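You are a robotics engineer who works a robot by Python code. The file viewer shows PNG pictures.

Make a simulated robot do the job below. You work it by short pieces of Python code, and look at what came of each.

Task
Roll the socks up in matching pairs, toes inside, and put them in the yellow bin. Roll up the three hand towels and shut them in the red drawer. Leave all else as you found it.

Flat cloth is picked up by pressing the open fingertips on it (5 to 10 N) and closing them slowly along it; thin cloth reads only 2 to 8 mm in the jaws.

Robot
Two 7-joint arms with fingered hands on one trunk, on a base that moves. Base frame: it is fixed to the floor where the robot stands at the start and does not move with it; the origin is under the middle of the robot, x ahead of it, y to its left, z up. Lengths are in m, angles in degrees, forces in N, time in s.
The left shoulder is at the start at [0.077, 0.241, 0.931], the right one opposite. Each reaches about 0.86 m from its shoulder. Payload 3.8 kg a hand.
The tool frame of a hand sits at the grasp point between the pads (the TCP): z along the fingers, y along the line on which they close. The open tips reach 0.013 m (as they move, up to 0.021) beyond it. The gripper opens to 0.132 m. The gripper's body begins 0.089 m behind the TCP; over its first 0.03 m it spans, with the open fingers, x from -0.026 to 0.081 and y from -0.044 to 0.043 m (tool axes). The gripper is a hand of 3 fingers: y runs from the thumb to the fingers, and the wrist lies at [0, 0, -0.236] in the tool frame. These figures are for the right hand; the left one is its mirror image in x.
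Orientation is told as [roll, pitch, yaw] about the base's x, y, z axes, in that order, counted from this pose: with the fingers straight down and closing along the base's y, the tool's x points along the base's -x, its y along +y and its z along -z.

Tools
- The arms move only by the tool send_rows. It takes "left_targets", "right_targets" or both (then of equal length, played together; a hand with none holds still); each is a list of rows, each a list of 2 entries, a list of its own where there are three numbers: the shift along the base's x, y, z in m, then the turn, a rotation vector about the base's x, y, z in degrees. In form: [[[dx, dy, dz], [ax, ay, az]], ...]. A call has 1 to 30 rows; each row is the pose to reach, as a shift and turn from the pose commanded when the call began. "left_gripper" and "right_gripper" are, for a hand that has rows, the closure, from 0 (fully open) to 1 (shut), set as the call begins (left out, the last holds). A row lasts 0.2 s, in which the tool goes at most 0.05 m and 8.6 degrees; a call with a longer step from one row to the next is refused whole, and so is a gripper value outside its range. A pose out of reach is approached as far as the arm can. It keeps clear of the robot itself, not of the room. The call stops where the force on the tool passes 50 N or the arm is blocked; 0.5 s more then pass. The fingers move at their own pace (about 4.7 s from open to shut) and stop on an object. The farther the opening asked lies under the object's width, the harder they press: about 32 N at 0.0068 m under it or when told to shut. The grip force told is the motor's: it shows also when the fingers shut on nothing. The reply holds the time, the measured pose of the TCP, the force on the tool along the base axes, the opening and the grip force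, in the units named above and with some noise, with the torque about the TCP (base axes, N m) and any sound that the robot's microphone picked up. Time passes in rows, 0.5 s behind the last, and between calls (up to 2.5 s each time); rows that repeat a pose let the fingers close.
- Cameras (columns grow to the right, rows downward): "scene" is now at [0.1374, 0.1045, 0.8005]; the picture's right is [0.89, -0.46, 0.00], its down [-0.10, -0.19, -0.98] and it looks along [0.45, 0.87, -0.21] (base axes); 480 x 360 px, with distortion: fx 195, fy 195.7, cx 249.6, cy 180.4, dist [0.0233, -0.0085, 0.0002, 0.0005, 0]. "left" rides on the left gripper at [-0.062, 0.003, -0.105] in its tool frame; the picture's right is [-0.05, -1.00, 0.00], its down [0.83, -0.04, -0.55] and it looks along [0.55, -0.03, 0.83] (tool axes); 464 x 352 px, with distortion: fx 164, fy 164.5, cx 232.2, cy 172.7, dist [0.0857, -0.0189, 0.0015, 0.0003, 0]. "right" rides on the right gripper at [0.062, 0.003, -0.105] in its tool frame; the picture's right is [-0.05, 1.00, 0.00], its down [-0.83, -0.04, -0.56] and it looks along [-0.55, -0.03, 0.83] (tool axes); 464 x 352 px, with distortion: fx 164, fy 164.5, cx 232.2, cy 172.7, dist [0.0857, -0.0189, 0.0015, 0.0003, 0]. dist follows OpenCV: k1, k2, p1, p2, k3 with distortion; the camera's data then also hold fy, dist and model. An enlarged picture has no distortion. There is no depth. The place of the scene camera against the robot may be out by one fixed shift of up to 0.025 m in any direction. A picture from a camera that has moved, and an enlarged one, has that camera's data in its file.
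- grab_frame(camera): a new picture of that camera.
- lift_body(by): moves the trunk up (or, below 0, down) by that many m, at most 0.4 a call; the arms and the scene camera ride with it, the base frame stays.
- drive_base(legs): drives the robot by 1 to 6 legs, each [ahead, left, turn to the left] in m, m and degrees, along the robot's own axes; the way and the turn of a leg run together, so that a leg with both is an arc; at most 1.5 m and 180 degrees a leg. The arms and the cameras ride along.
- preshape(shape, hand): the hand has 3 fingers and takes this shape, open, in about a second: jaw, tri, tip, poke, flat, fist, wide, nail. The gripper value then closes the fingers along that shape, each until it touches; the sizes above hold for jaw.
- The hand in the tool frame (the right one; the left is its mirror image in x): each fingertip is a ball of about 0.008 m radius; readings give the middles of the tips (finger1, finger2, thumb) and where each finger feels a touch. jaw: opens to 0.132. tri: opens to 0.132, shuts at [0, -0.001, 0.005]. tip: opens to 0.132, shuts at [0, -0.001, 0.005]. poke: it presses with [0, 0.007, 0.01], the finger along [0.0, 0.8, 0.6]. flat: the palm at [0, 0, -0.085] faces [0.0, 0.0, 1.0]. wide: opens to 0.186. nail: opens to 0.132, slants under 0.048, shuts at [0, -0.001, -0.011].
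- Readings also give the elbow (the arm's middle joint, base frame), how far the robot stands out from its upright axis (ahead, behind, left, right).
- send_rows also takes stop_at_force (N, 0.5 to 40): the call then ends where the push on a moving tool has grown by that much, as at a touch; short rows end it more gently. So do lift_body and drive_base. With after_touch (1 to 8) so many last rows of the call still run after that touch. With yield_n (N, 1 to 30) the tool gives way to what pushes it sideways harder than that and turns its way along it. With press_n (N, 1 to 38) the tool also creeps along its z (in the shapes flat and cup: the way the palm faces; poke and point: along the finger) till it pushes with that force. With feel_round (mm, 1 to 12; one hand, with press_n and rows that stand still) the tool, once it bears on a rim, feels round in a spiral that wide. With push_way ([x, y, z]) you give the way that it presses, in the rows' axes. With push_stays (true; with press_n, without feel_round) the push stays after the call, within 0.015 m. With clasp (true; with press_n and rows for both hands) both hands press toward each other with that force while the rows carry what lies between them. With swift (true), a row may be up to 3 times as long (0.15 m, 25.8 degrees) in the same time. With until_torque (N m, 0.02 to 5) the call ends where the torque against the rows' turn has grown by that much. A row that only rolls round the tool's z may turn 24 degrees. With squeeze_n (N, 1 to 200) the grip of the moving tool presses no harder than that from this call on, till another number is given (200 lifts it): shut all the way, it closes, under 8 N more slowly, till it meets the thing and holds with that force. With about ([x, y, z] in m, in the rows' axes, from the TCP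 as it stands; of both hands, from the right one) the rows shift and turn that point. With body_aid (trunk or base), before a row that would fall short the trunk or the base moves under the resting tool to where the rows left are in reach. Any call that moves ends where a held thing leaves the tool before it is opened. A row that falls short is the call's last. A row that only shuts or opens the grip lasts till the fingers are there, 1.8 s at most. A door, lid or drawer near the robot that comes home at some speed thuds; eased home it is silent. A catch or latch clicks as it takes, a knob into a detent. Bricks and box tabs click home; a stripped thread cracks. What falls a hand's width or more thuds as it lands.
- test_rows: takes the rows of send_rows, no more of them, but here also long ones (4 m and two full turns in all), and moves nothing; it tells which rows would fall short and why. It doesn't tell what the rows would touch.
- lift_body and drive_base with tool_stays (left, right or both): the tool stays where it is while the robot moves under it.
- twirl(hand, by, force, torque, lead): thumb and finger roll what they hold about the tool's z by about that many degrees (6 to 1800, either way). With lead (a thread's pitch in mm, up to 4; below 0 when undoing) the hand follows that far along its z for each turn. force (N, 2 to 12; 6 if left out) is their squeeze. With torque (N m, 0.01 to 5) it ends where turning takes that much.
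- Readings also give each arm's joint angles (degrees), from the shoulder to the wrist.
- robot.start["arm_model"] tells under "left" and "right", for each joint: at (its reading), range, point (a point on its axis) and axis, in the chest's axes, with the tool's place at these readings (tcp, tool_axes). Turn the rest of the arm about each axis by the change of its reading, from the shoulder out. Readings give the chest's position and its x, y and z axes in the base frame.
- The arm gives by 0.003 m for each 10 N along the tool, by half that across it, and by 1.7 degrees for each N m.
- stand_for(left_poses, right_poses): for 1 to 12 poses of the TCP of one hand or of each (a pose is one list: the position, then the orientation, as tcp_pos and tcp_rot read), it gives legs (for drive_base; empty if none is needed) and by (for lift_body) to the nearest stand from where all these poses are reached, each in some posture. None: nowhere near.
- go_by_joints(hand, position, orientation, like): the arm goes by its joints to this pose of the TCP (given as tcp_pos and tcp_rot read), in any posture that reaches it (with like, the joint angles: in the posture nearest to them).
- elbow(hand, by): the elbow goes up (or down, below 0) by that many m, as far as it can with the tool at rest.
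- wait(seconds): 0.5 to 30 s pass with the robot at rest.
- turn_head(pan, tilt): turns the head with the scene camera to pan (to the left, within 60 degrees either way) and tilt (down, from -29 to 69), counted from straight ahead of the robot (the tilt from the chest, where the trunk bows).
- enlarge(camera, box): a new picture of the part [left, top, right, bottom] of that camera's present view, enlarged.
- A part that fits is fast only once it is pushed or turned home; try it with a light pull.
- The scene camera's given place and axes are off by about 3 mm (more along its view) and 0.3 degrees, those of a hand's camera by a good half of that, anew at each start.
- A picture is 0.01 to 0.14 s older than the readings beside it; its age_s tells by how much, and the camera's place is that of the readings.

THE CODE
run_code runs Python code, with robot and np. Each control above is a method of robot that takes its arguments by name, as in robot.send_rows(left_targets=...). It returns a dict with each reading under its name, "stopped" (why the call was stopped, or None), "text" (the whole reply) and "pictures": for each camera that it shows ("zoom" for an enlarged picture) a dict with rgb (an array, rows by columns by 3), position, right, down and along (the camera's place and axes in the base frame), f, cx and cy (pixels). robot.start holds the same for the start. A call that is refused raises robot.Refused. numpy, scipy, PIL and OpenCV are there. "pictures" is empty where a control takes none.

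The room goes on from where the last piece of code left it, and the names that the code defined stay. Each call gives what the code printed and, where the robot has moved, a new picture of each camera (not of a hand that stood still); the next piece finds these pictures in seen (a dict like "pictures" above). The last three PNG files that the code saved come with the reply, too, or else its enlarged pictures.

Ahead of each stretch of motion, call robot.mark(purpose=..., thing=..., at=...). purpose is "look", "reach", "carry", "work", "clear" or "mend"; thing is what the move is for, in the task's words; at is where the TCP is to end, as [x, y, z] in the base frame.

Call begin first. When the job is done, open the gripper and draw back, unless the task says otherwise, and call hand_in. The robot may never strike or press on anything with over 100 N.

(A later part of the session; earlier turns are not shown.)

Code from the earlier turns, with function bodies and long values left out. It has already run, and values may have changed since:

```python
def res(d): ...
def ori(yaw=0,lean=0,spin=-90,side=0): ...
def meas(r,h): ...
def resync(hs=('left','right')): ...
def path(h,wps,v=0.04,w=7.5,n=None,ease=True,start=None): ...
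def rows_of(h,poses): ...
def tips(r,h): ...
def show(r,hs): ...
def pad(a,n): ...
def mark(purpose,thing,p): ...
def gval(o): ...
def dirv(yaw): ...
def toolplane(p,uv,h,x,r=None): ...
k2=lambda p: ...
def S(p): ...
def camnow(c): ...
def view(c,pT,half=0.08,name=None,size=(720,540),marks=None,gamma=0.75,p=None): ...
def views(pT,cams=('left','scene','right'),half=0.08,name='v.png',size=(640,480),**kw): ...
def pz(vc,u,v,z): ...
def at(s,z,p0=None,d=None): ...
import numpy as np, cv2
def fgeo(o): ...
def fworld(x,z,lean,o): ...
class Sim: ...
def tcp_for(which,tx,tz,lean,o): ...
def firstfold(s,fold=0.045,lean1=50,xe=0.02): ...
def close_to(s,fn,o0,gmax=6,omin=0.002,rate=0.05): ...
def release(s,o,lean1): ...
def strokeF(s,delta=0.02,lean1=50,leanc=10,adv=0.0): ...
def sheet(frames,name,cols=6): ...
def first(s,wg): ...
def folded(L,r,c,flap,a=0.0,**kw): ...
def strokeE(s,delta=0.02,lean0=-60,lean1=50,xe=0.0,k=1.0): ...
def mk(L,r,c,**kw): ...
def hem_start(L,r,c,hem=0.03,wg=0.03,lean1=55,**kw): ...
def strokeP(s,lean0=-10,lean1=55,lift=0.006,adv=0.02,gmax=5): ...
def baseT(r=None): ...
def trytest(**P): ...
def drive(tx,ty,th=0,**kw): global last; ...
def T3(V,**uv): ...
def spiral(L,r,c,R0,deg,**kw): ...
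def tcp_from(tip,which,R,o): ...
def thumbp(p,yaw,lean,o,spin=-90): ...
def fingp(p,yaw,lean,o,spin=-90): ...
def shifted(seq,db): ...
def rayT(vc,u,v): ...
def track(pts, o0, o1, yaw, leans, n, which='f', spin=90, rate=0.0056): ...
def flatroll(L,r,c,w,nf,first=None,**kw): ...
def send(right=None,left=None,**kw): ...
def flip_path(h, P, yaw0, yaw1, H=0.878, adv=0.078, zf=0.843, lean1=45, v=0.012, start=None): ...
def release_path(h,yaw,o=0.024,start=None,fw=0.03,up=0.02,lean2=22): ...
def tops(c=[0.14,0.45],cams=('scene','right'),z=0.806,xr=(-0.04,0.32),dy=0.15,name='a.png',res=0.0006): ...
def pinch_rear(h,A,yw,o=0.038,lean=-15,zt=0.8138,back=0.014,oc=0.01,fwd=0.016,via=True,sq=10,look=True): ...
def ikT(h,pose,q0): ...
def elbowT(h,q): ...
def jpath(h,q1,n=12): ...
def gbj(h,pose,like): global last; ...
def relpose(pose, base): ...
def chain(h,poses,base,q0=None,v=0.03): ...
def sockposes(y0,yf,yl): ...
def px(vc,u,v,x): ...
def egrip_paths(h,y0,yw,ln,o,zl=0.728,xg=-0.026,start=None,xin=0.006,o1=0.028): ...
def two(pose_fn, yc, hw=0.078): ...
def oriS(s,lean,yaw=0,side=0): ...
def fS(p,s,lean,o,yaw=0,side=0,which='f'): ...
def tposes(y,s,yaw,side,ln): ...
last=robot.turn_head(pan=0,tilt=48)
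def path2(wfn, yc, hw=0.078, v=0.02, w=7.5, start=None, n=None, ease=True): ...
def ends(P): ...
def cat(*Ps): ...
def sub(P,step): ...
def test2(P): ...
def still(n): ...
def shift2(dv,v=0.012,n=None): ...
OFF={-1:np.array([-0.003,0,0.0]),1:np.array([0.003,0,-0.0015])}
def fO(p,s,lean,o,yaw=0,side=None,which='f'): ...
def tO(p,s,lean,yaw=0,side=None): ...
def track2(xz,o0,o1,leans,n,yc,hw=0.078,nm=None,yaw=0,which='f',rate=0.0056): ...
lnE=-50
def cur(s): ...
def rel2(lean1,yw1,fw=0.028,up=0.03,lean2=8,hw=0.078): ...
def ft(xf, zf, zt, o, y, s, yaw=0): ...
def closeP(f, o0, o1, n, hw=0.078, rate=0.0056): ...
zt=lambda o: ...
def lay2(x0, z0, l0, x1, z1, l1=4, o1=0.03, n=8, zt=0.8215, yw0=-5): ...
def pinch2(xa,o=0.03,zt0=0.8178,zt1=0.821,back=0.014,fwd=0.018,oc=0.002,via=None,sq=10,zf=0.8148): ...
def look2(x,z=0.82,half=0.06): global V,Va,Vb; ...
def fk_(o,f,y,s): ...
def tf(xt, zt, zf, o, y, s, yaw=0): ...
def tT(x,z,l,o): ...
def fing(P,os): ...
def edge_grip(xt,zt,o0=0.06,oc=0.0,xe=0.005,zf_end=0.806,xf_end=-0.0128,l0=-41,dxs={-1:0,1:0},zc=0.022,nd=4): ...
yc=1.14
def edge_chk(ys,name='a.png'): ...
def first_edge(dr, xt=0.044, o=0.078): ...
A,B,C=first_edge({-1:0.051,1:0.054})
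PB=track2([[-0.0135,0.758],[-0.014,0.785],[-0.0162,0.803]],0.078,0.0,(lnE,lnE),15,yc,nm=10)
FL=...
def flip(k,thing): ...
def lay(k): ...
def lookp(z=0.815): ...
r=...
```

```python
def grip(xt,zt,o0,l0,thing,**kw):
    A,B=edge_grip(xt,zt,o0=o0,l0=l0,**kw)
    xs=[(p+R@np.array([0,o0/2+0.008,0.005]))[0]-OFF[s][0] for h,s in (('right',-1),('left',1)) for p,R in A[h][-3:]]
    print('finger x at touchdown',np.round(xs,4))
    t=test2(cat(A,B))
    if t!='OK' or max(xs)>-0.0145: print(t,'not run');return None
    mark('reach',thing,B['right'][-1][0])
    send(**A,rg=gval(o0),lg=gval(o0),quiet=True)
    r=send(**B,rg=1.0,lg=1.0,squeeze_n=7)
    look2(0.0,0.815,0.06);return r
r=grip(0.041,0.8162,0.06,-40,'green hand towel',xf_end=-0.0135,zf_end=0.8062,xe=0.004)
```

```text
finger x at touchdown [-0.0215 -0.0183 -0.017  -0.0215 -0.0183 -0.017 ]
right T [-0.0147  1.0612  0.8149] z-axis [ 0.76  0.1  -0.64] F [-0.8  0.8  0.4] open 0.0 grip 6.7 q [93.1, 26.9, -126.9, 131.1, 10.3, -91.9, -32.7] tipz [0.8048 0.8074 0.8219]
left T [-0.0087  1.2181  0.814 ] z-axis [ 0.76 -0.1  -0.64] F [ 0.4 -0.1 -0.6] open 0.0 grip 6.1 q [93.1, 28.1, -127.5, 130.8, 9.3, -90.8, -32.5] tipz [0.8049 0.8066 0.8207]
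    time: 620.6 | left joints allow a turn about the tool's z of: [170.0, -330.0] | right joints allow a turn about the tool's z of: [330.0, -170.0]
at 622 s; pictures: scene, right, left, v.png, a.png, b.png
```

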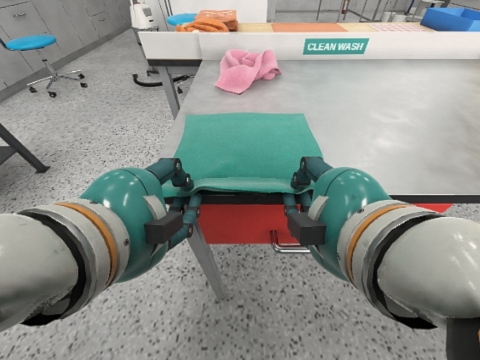

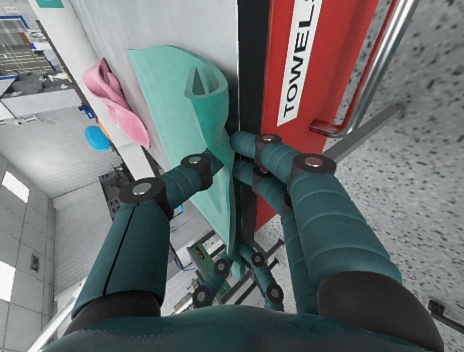

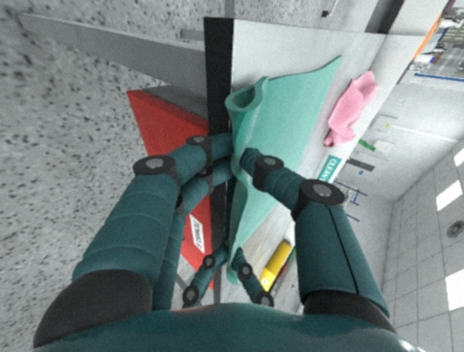

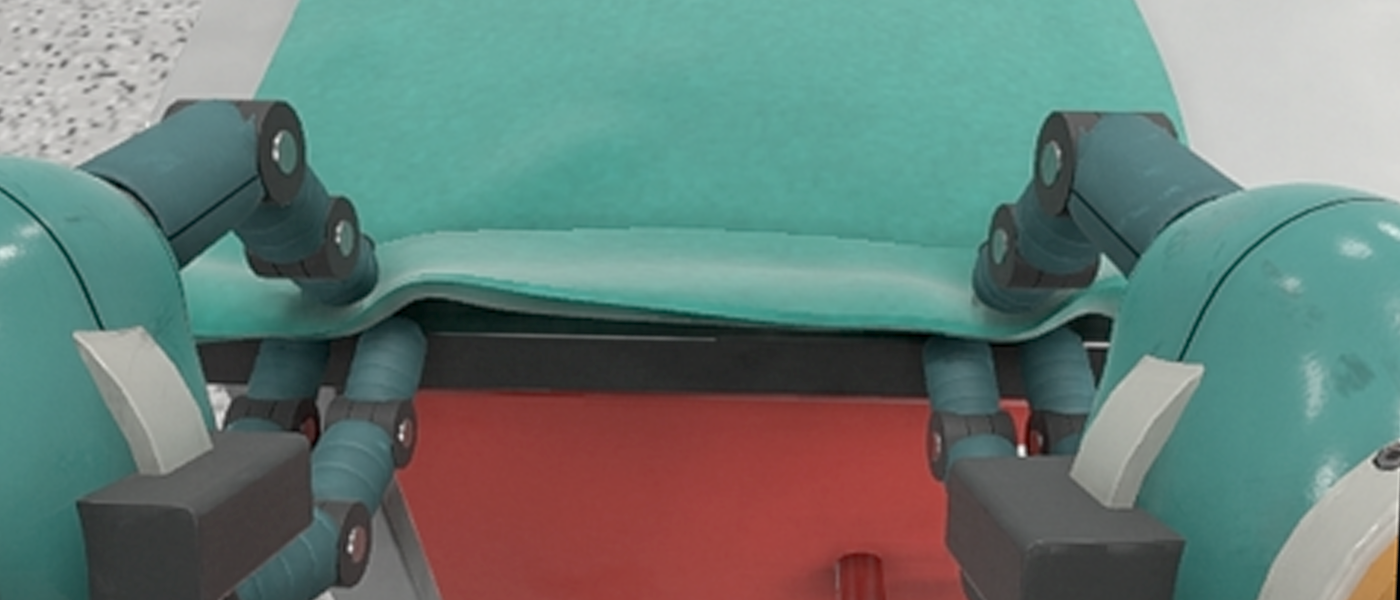

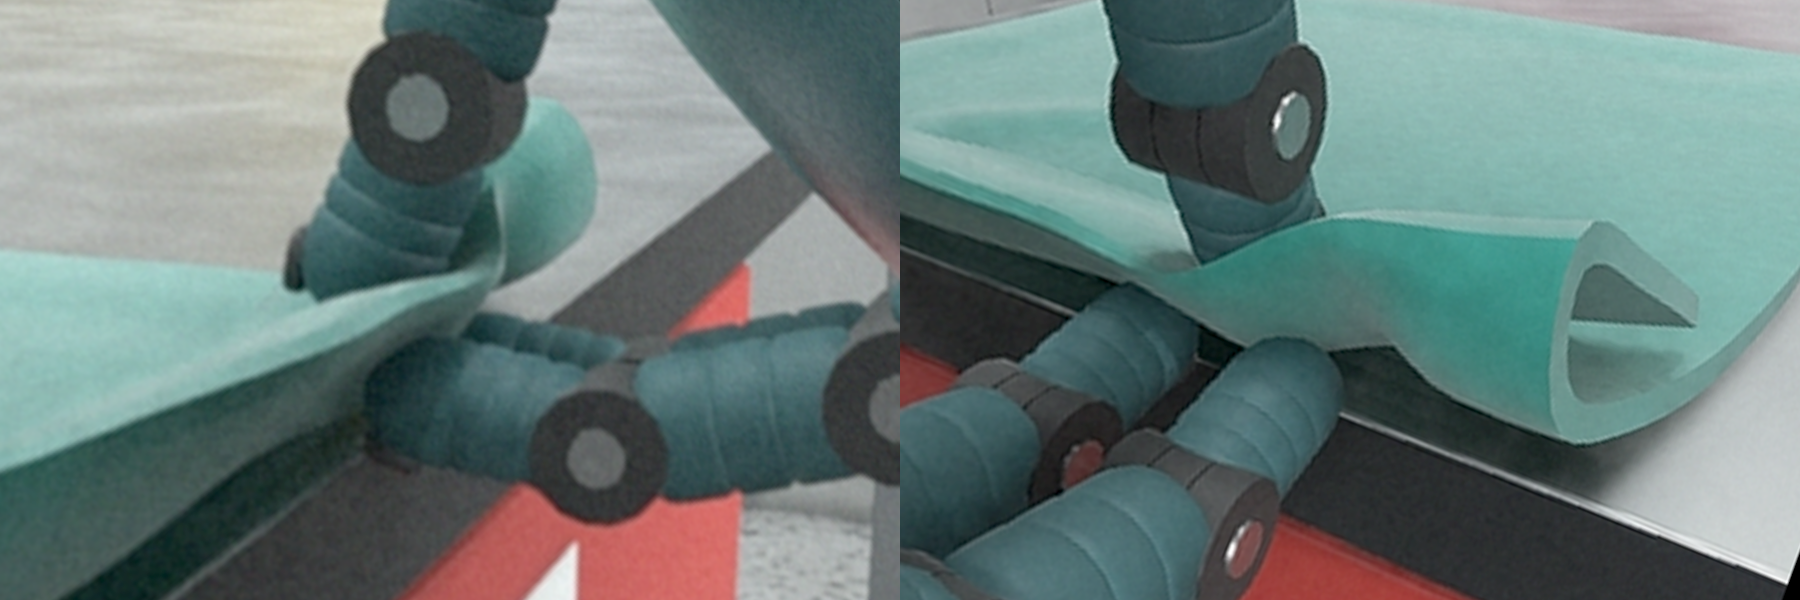

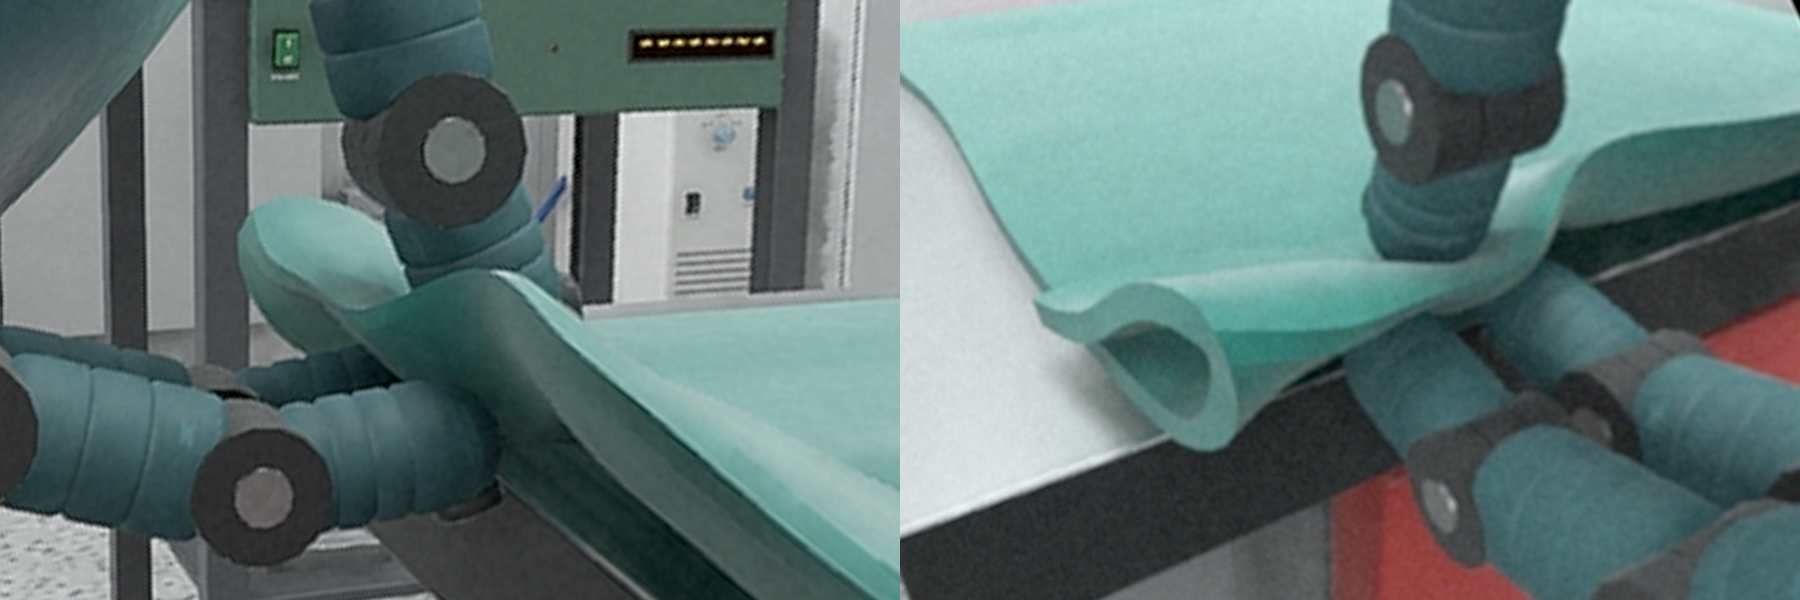

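```python
r=flip(2,'green hand towel');look2(0.04,0.82,0.06)
```

```text
right T [0.042  1.0621 0.8318] z-axis [-0.68  0.16 -0.71] F [-1.1  2.   1. ] open 0.0 grip 7.3 q [88.0, 20.4, -105.4, 38.3, 141.9, -96.3, -146.6] tipz [0.8316 0.8331 0.8213]
left T [0.0487 1.2177 0.8306] z-axis [-0.68 -0.17 -0.71] F [-0.3 -0.  -0.3] open 0.0 grip 7.3 q [87.2, 20.0, -104.5, 35.4, 140.7, -97.8, -147.8] tipz [0.8302 0.8323 0.8203]
    time: 624.7 | left joints allow a turn about the tool's z of: [30.0, -320.0] | right joints allow a turn about the tool's z of: [320.0, -30.0]
at 625 s; pictures: scene, right, left, v.png, a.png, b.png
```

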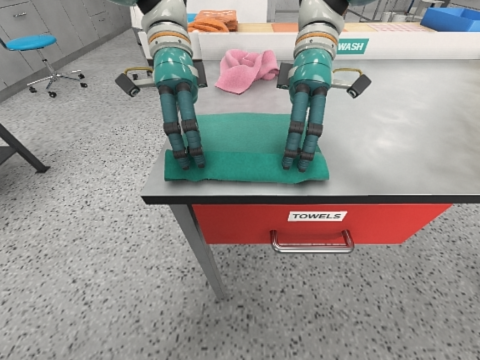

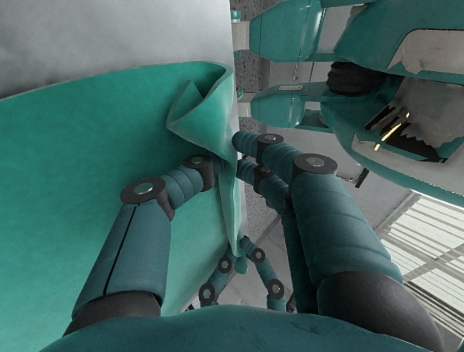

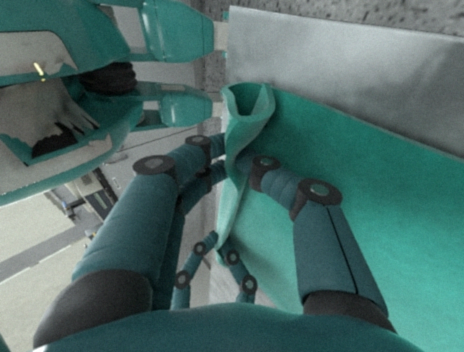

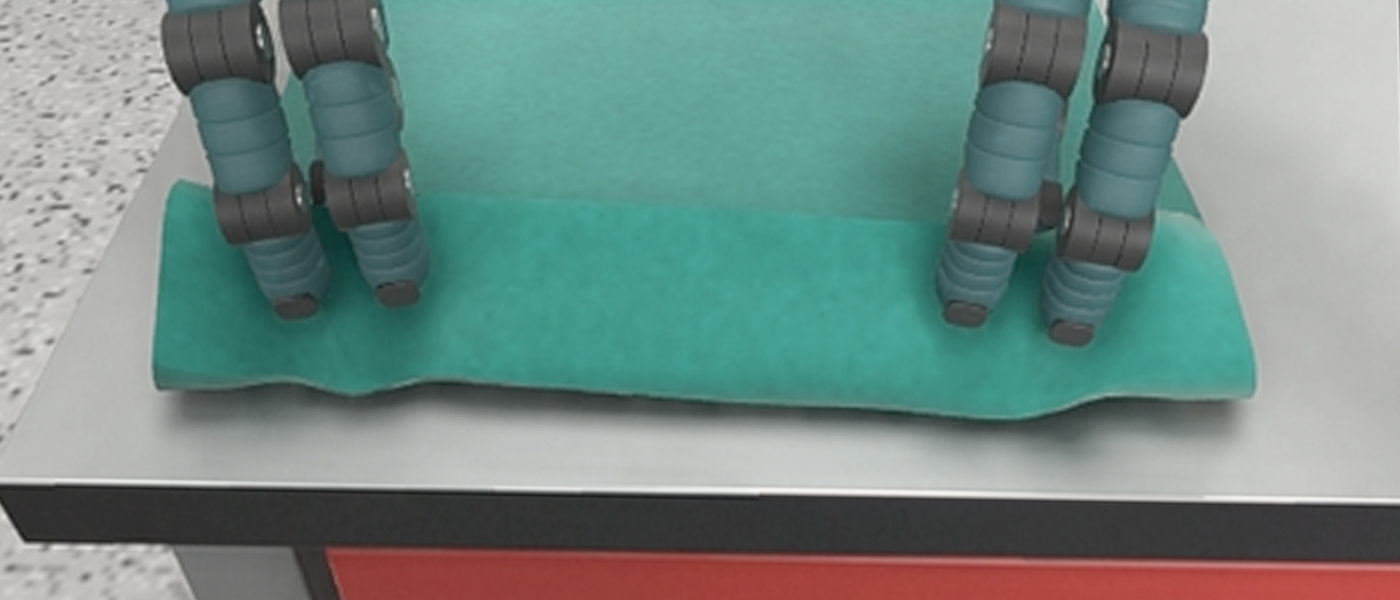

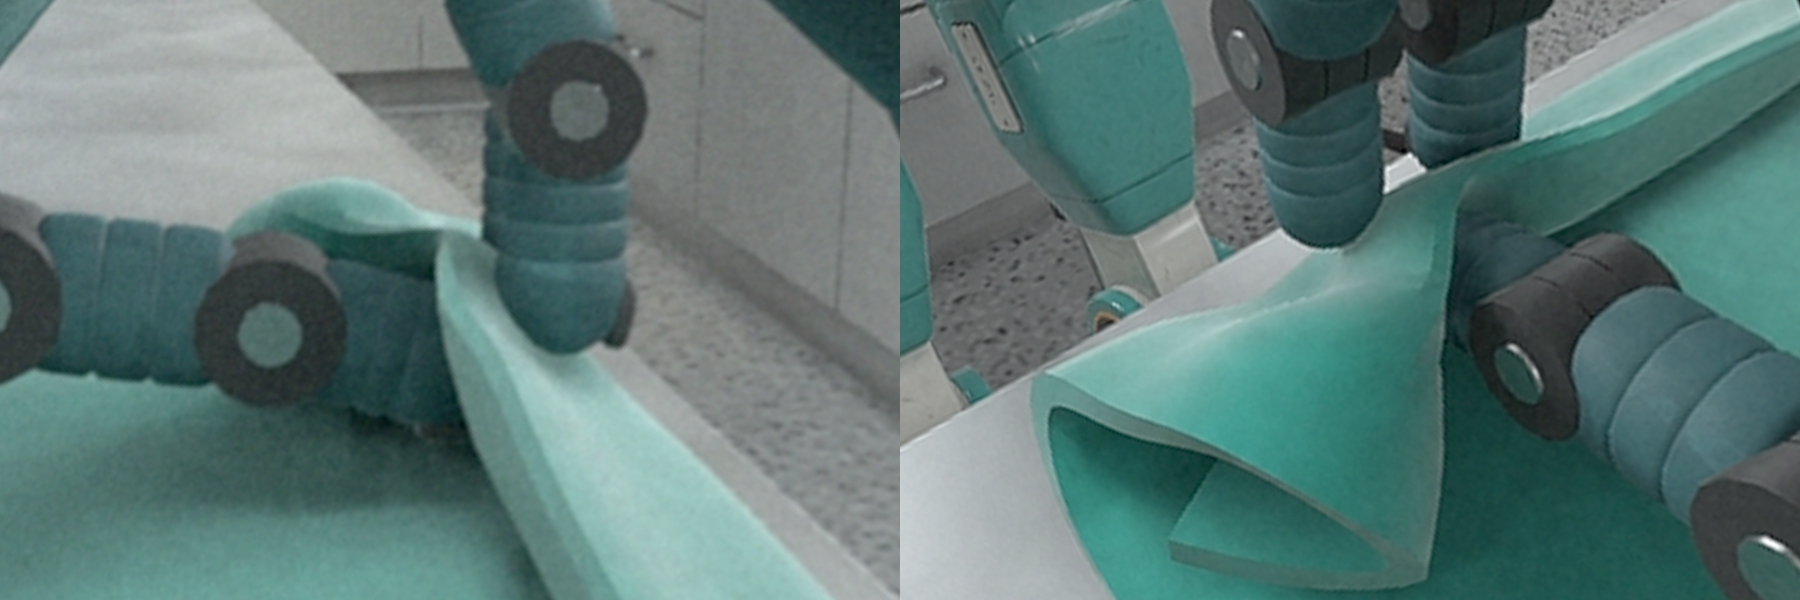

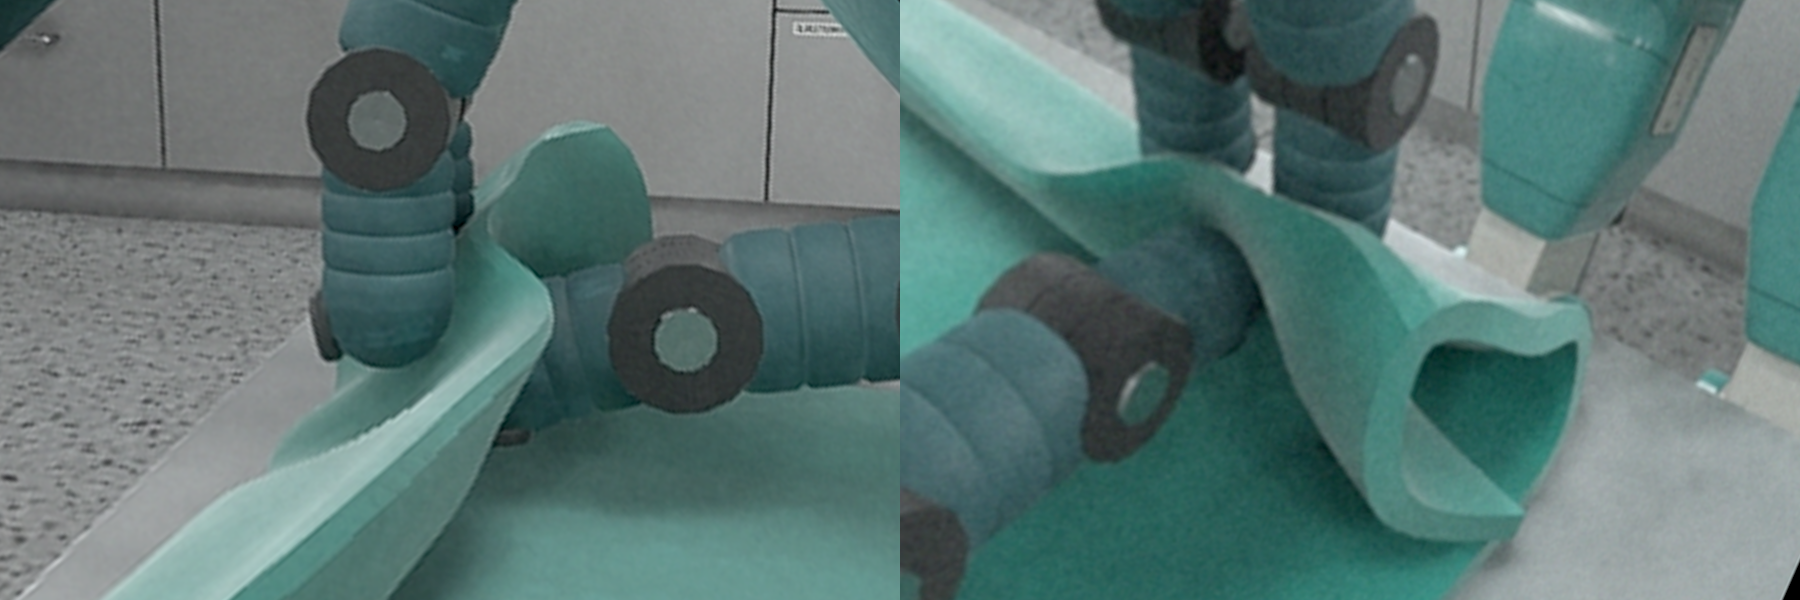

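```python
r=lay(2);lookp(0.815)
```

```text
right T [0.0495 1.06   0.8353] z-axis [-0.57  0.15 -0.81] F [-1.1  1.2  0.9] open 0.0129 grip 0.0 q [92.0, 27.5, -105.5, 54.1, 137.3, -84.6, -141.9] tipz [0.8385 0.841  0.8235]
left T [0.0567 1.2197 0.8315] z-axis [-0.55 -0.14 -0.82] F [-0.   0.9 -0.5] open 0.035 grip 0.0 q [91.0, 27.7, -104.1, 52.9, 135.2, -85.0, -142.2] tipz [0.8408 0.8428 0.8132]
    time: 626.0 | left joints allow a turn about the tool's z of: [30.0, -320.0] | right joints allow a turn about the tool's z of: [320.0, -30.0] | stops so far: 1, the hardest at 74 N | stopped in row 4 (right hand): the force on the tool passed its limit at 74 N (the readings are from after the stop); the commanded pose is now the measured one
at 626 s; hardest force stop 74 N; pictures: scene, right, left, a.png, b.png, v.png
```

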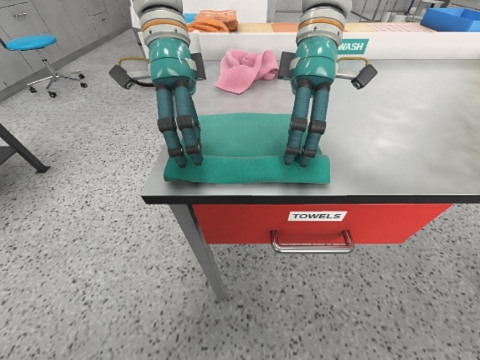

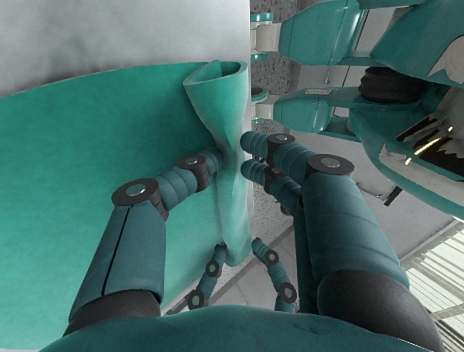

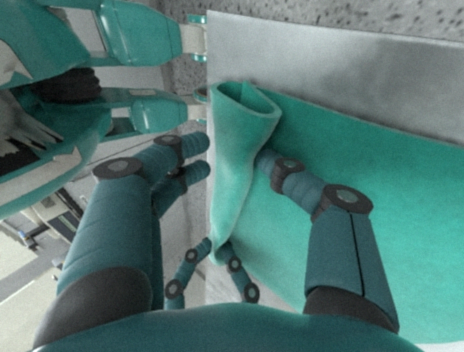

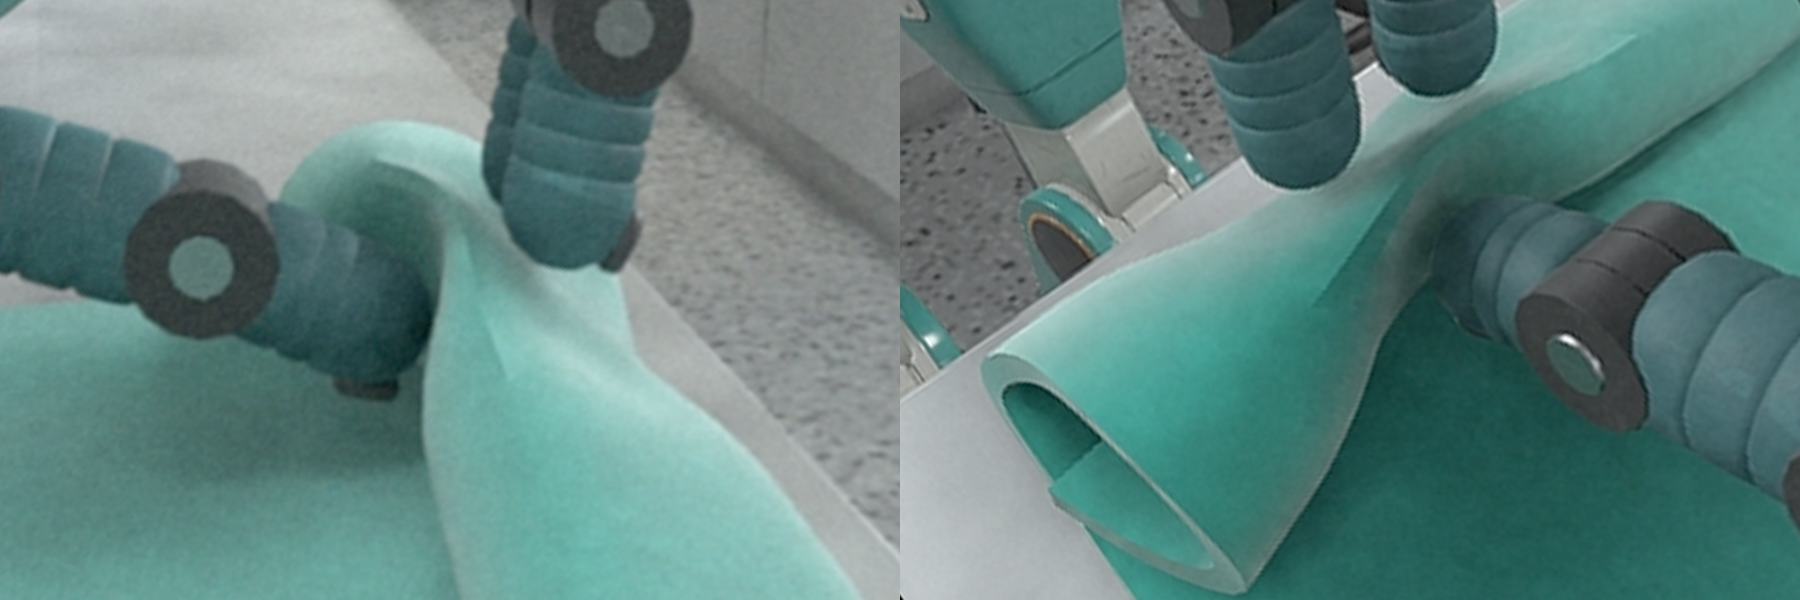

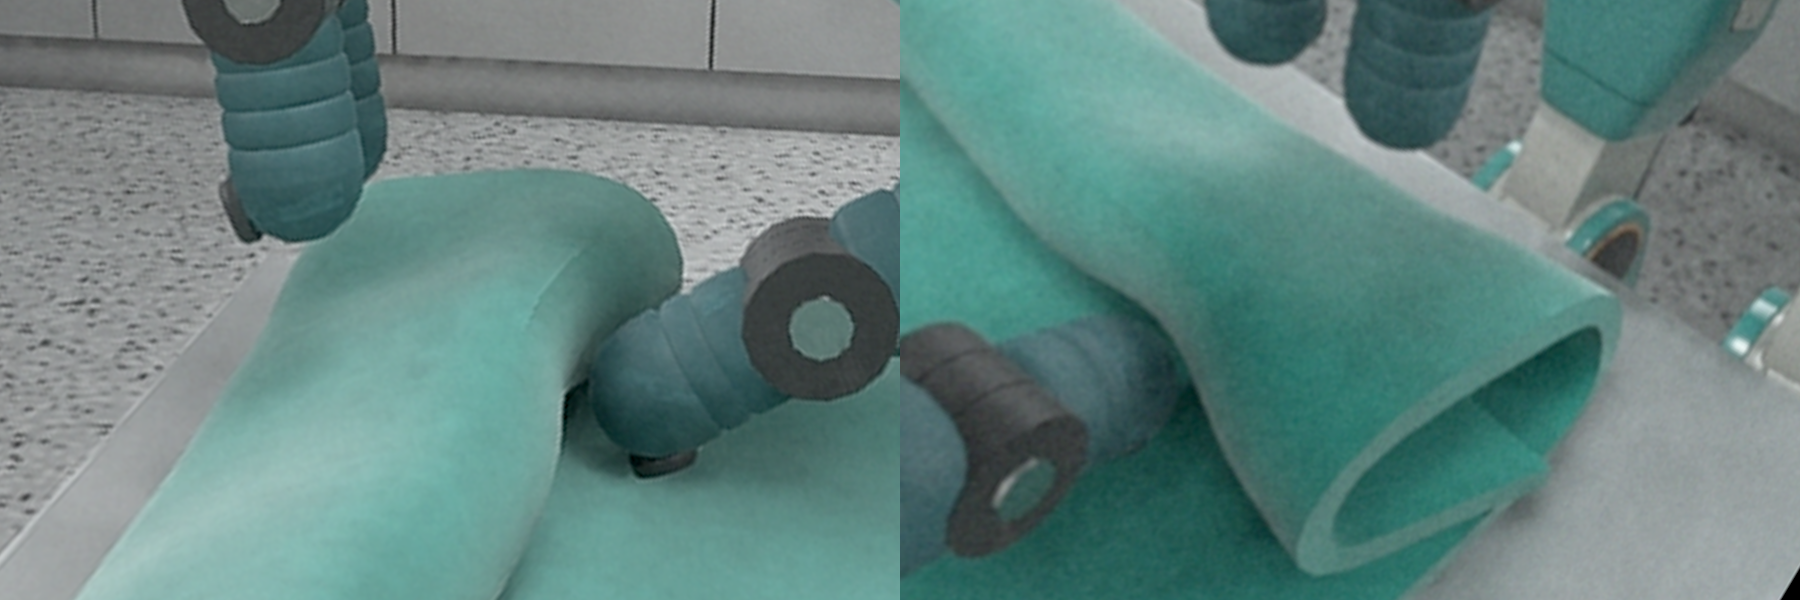

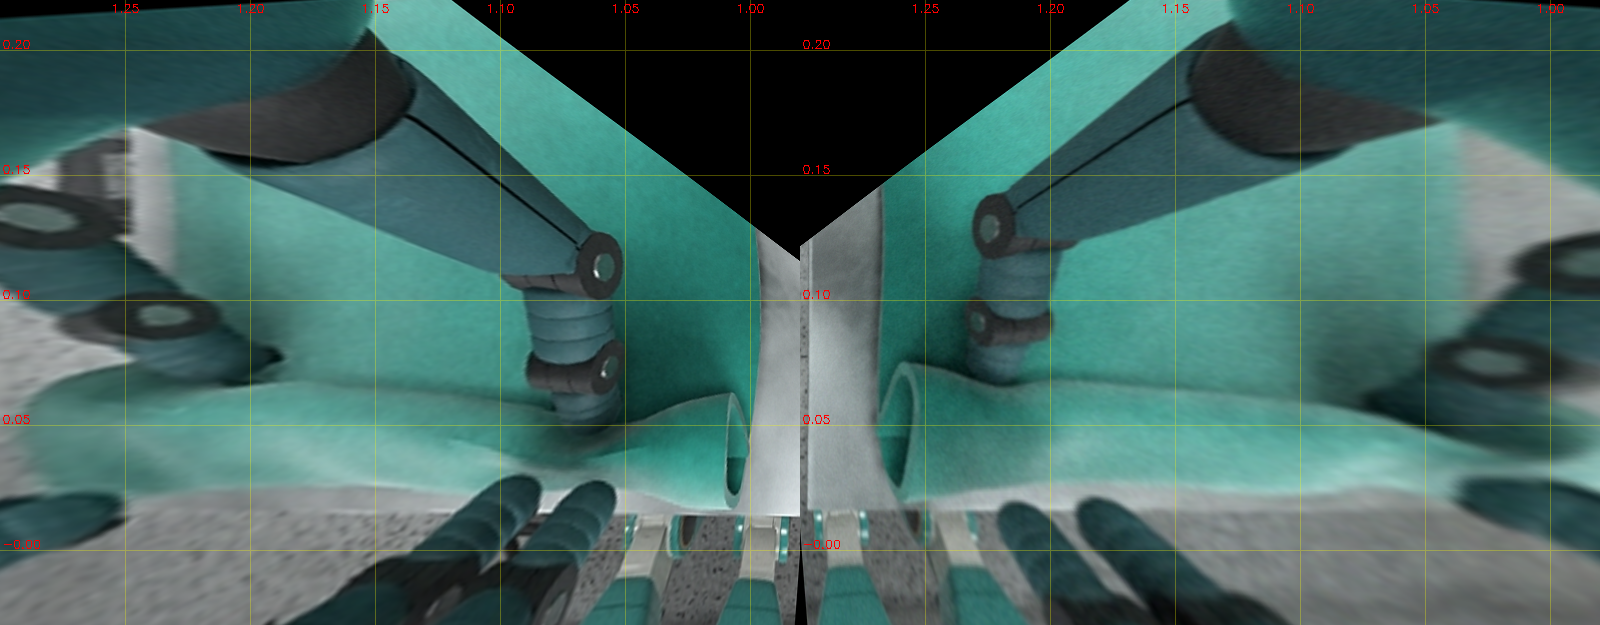

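```python
print(last['text'])
d=FL[2];PL=lay2(*d['lay'],o1=d['o'],zt=d['zt'],n=d['n'])
fing(PL['right'],[min(0.034,0.0056*(i+1)) for i in range(8)])
print([p.round(4) for p,R in PL['right']])
```

```text
time: 626.0
left_tcp_pos: [0.2431, 0.9866, 0.8315]
left_tcp_rot: [34.6, 4.7, 115.2]
left_ft_force: [-0.3, 0.9, -0.5]
left_torque: [-0.14, 0.01, 0.08]
left_opening: 0.035
left_grip_force: 0.0
left_shape: jaw
left_fingertips: [[-0.0114, 0.0247, 0.0046], [0.0126, 0.0254, 0.005], [-0.0006, -0.0262, 0.0042]]
left_joint angles: [91.0, 27.7, -104.1, 52.9, 135.2, -85.0, -142.2]
left_elbow: [0.1, 1.1329, 1.156]
right_tcp_pos: [0.2851, 0.8324, 0.8353]
right_tcp_rot: [35.5, -5.0, 100.3]
right_ft_force: [-1.4, 0.8, 0.9]
right_torque: [-0.08, -0.29, 0.12]
right_opening: 0.0129
right_grip_force: 0.0
right_shape: jaw
right_fingertips: [[0.0119, 0.015, 0.0055], [-0.0119, 0.0149, 0.0049], [-0.0002, -0.0146, 0.0041]]
right_joint angles: [92.0, 27.5, -105.5, 54.1, 137.3, -84.6, -141.9]
right_elbow: [0.2611, 0.6278, 1.1611]
left joints allow a turn about the tool's z of: [30.0, -320.0]
right joints allow a turn about the tool's z of: [320.0, -30.0]
trunk travel left (down, up): [-0.478, 0.004]
robot x, y, heading: [-0.1509, 0.774, 17.8]
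stands out: [0.63, 0.28, 0.35, 0.34]
chest position: [-0.165, 0.7686, 1.1806]
chest axes: [[0.9432, 0.3005, -0.1417], [-0.3035, 0.9528, 0.0002], [0.135, 0.0428, 0.9899]]
head pan, tilt: [0.0, 47.9]
stops so far: 1, the hardest at 74 N
stopped in row 4 (right hand): the force on the tool passed its limit at 74 N (the readings are from after the stop); the commanded pose is now the measured one
[0.036 1.062 0.835] [0.054 1.06  0.822]
[0.037 1.062 0.836] [0.062 1.06  0.822]
[0.039 1.062 0.836] [0.07  1.06  0.822]
[0.041 1.062 0.835] [0.078 1.06  0.822]
[0.043 1.062 0.833] [0.087 1.06  0.822]
[0.045 1.062 0.83 ] [0.095 1.061 0.822]
[0.048 1.062 0.826] [0.099 1.061 0.824]
[0.05  1.062 0.826] [0.101 1.062 0.823]
[array([0.0475, 1.0606, 0.8324]), array([0.0516, 1.0606, 0.8333]), array([0.056 , 1.0606, 0.8335]), array([0.0608, 1.0606, 0.8332]), array([0.0656, 1.0607, 0.8322]), array([0.0706, 1.0609, 0.8306]), array([0.0729, 1.0612, 0.8296]), array([0.0753, 1.0615, 0.8287])]
at 626 s; pictures: none, as the robot has not moved
```

```python
resync()
mark('work','green hand towel',[0.075,yc-0.078,0.83])
P=path2(lambda y,s:[fO([0.036,y,0.846],s,24,0.03),fO([0.044,y,0.833],s,10,0.034),fO([0.052,y,0.8265],s,3,0.034),fO([0.05,y,0.846],s,-3,0.034)],yc,v=0.008,w=6)
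fing(P['right'],[min(0.034,0.013+0.0056*(i+1)) for i in range(20)])
t=trytest(**P);print(t)
if t=='OK':
    r=send(**P,rg=gval(0.034),lg=gval(0.034));lookp(0.815)
```

```text
[0.034 1.062 0.843] [0.064 1.06  0.824]
[0.034 1.062 0.845] [0.071 1.061 0.827]
[0.034 1.062 0.845] [0.078 1.062 0.828]
[0.036 1.062 0.84 ] [0.085 1.062 0.827]
[0.04  1.062 0.834] [0.09  1.062 0.825]
[0.047 1.062 0.828] [0.098 1.062 0.824]
[0.049 1.062 0.827] [0.1   1.062 0.826]
[0.049 1.062 0.831] [0.1   1.062 0.832]
[0.048 1.062 0.84 ] [0.099 1.062 0.843]
[0.047 1.062 0.846] [0.098 1.062 0.85 ]
OK
right T [0.0708 1.0617 0.8517] z-axis [ 0.06  0.1  -0.99] F [-0.9  0.8  0.5] open 0.0338 grip 0.1 q [109.9, 40.0, -118.5, 98.2, 103.7, -42.6, -109.5] tipz [0.8435 0.847  0.8486]
left T [0.0773 1.2181 0.85  ] z-axis [ 0.05 -0.11 -0.99] F [ 0.1  0.5 -0.7] open 0.035 grip 0.1 q [108.2, 41.4, -117.1, 97.3, 103.6, -43.5, -111.8] tipz [0.8429 0.8451 0.8471]
    time: 628.5 | left joints allow a turn about the tool's z of: [60.0, -310.0] | right joints allow a turn about the tool's z of: [310.0, -60.0] | stops so far: 1, the hardest at 74 N
at 629 s; pictures: scene, right, left, a.png, b.png, v.png
```

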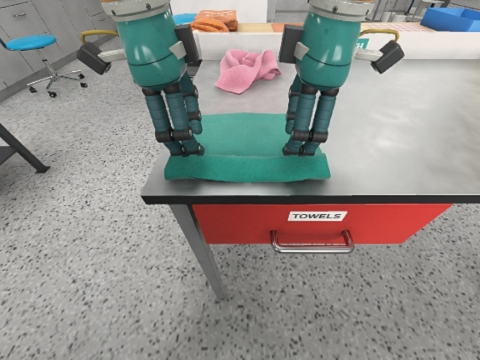

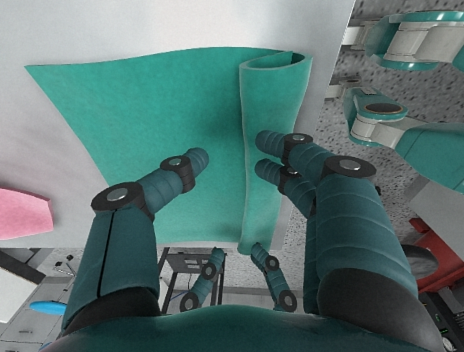

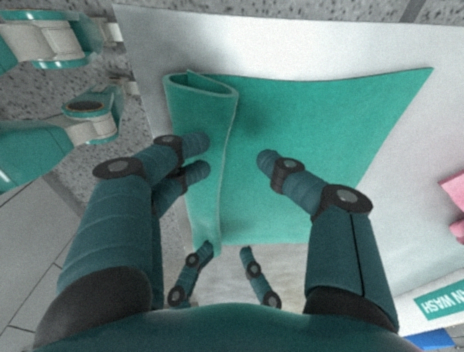

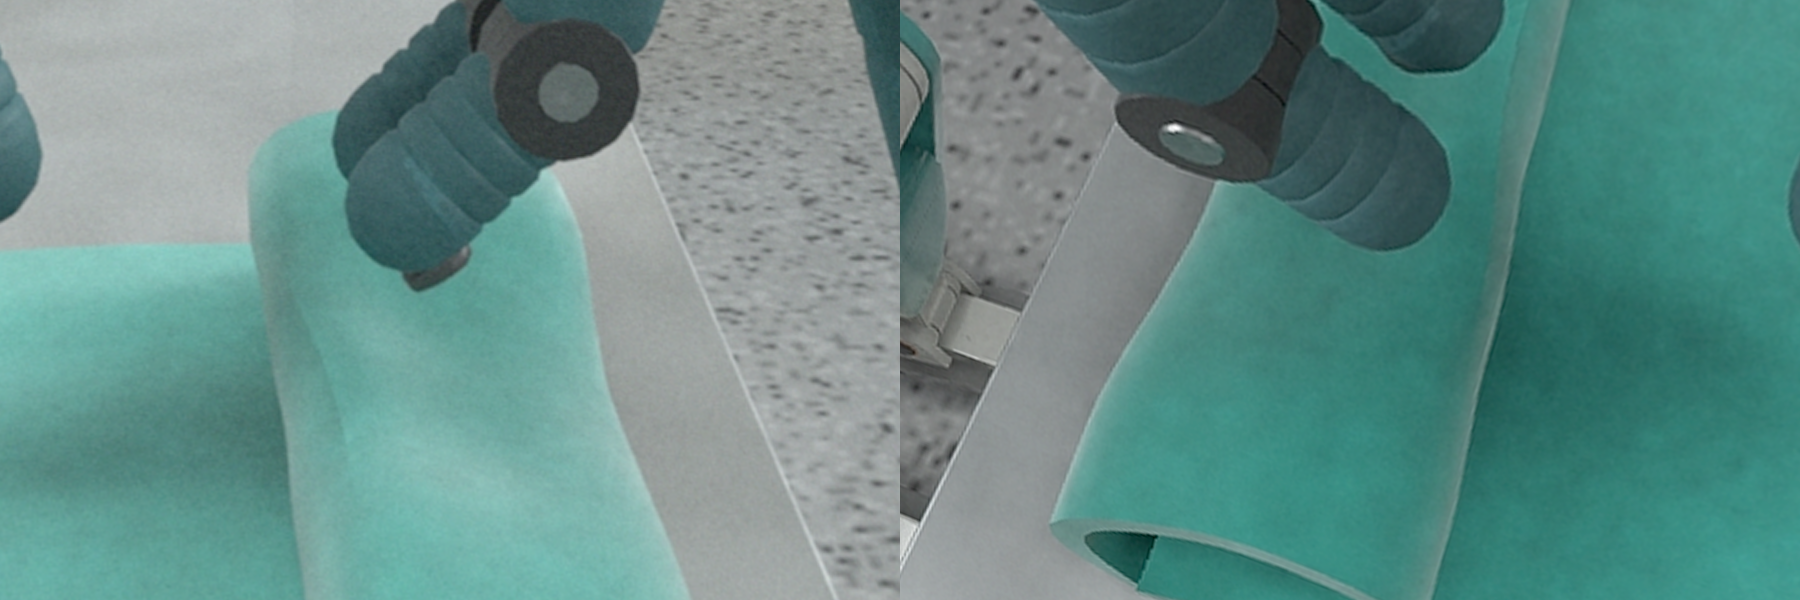

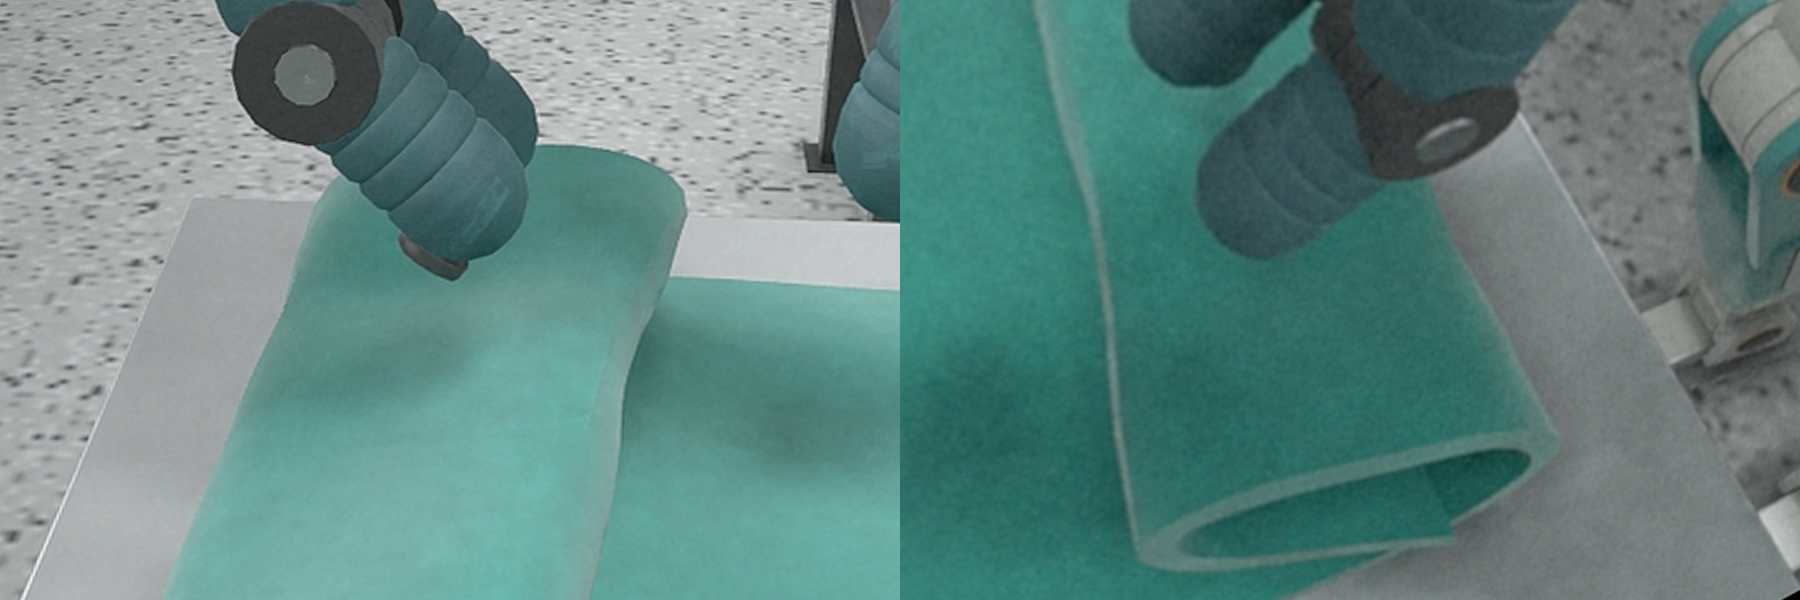

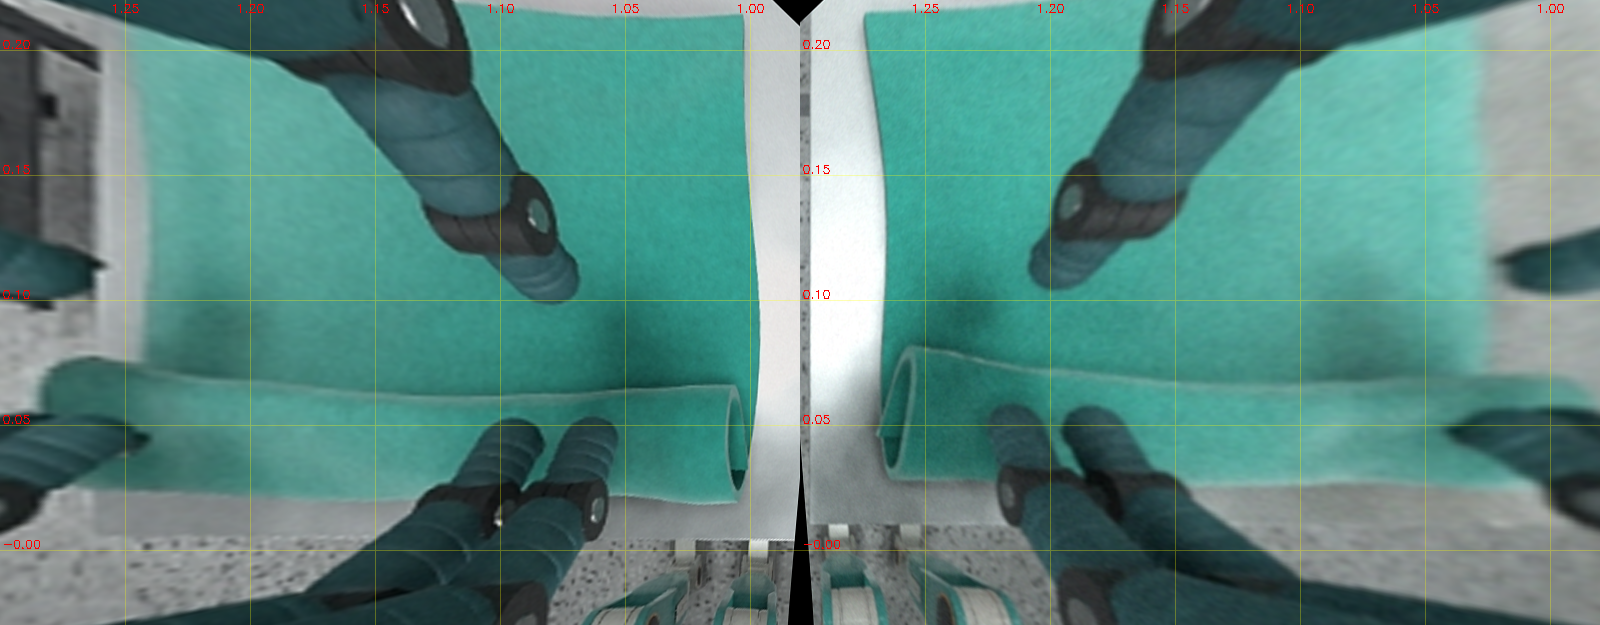

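```python
def grip(xt,zt,o0,l0,thing,oc=0.003,**kw):
    A,B=edge_grip(xt,zt,o0=o0,l0=l0,oc=oc+0.001,**kw)
    xs=[(p+R@np.array([0,o0/2+0.008,0.005]))[0]-OFF[s][0] for h,s in (('right',-1),('left',1)) for p,R in A[h][-3:]]
    print('finger x at touchdown',np.round(xs,4))
    t=test2(cat(A,B))
    if t!='OK' or max(xs)>-0.0145: print(t,'not run');return None
    mark('reach',thing,B['right'][-1][0])
    send(**A,rg=gval(o0),lg=gval(o0),quiet=True)
    r=send(**B,rg=gval(oc),lg=gval(oc),squeeze_n=7)
    look2(0.0,0.815,0.06);return r
r=grip(0.048,0.8205,0.064,-35,'green hand towel',oc=0.003,xf_end=-0.0138,zf_end=0.8075,xe=0.004,zc=0.026,nd=5,dxs={-1:-0.001,1:0.001})
```

```text
finger x at touchdown [-0.0224 -0.0196 -0.0184 -0.0204 -0.0176 -0.0164]
right T [-0.0141  1.0625  0.8176] z-axis [ 0.76  0.11 -0.64] F [-0.8  1.1  0.1] open 0.0046 grip 7.1 q [95.3, 25.4, -128.4, 131.2, 11.4, -91.2, -30.0] tipz [0.8055 0.8066 0.8247]
left T [-0.0082  1.218   0.8161] z-axis [ 0.76 -0.11 -0.64] F [ 0.6 -0.5  0. ] open 0.0048 grip 7.7 q [93.0, 29.0, -127.0, 131.2, 9.2, -90.2, -33.6] tipz [0.8048 0.8067 0.8237]
    time: 633.2 | left joints allow a turn about the tool's z of: [170.0, -330.0] | right joints allow a turn about the tool's z of: [330.0, -170.0] | stops so far: 1, the hardest at 74 N
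at 633 s; pictures: scene, right, left, v.png, a.png, b.png
```

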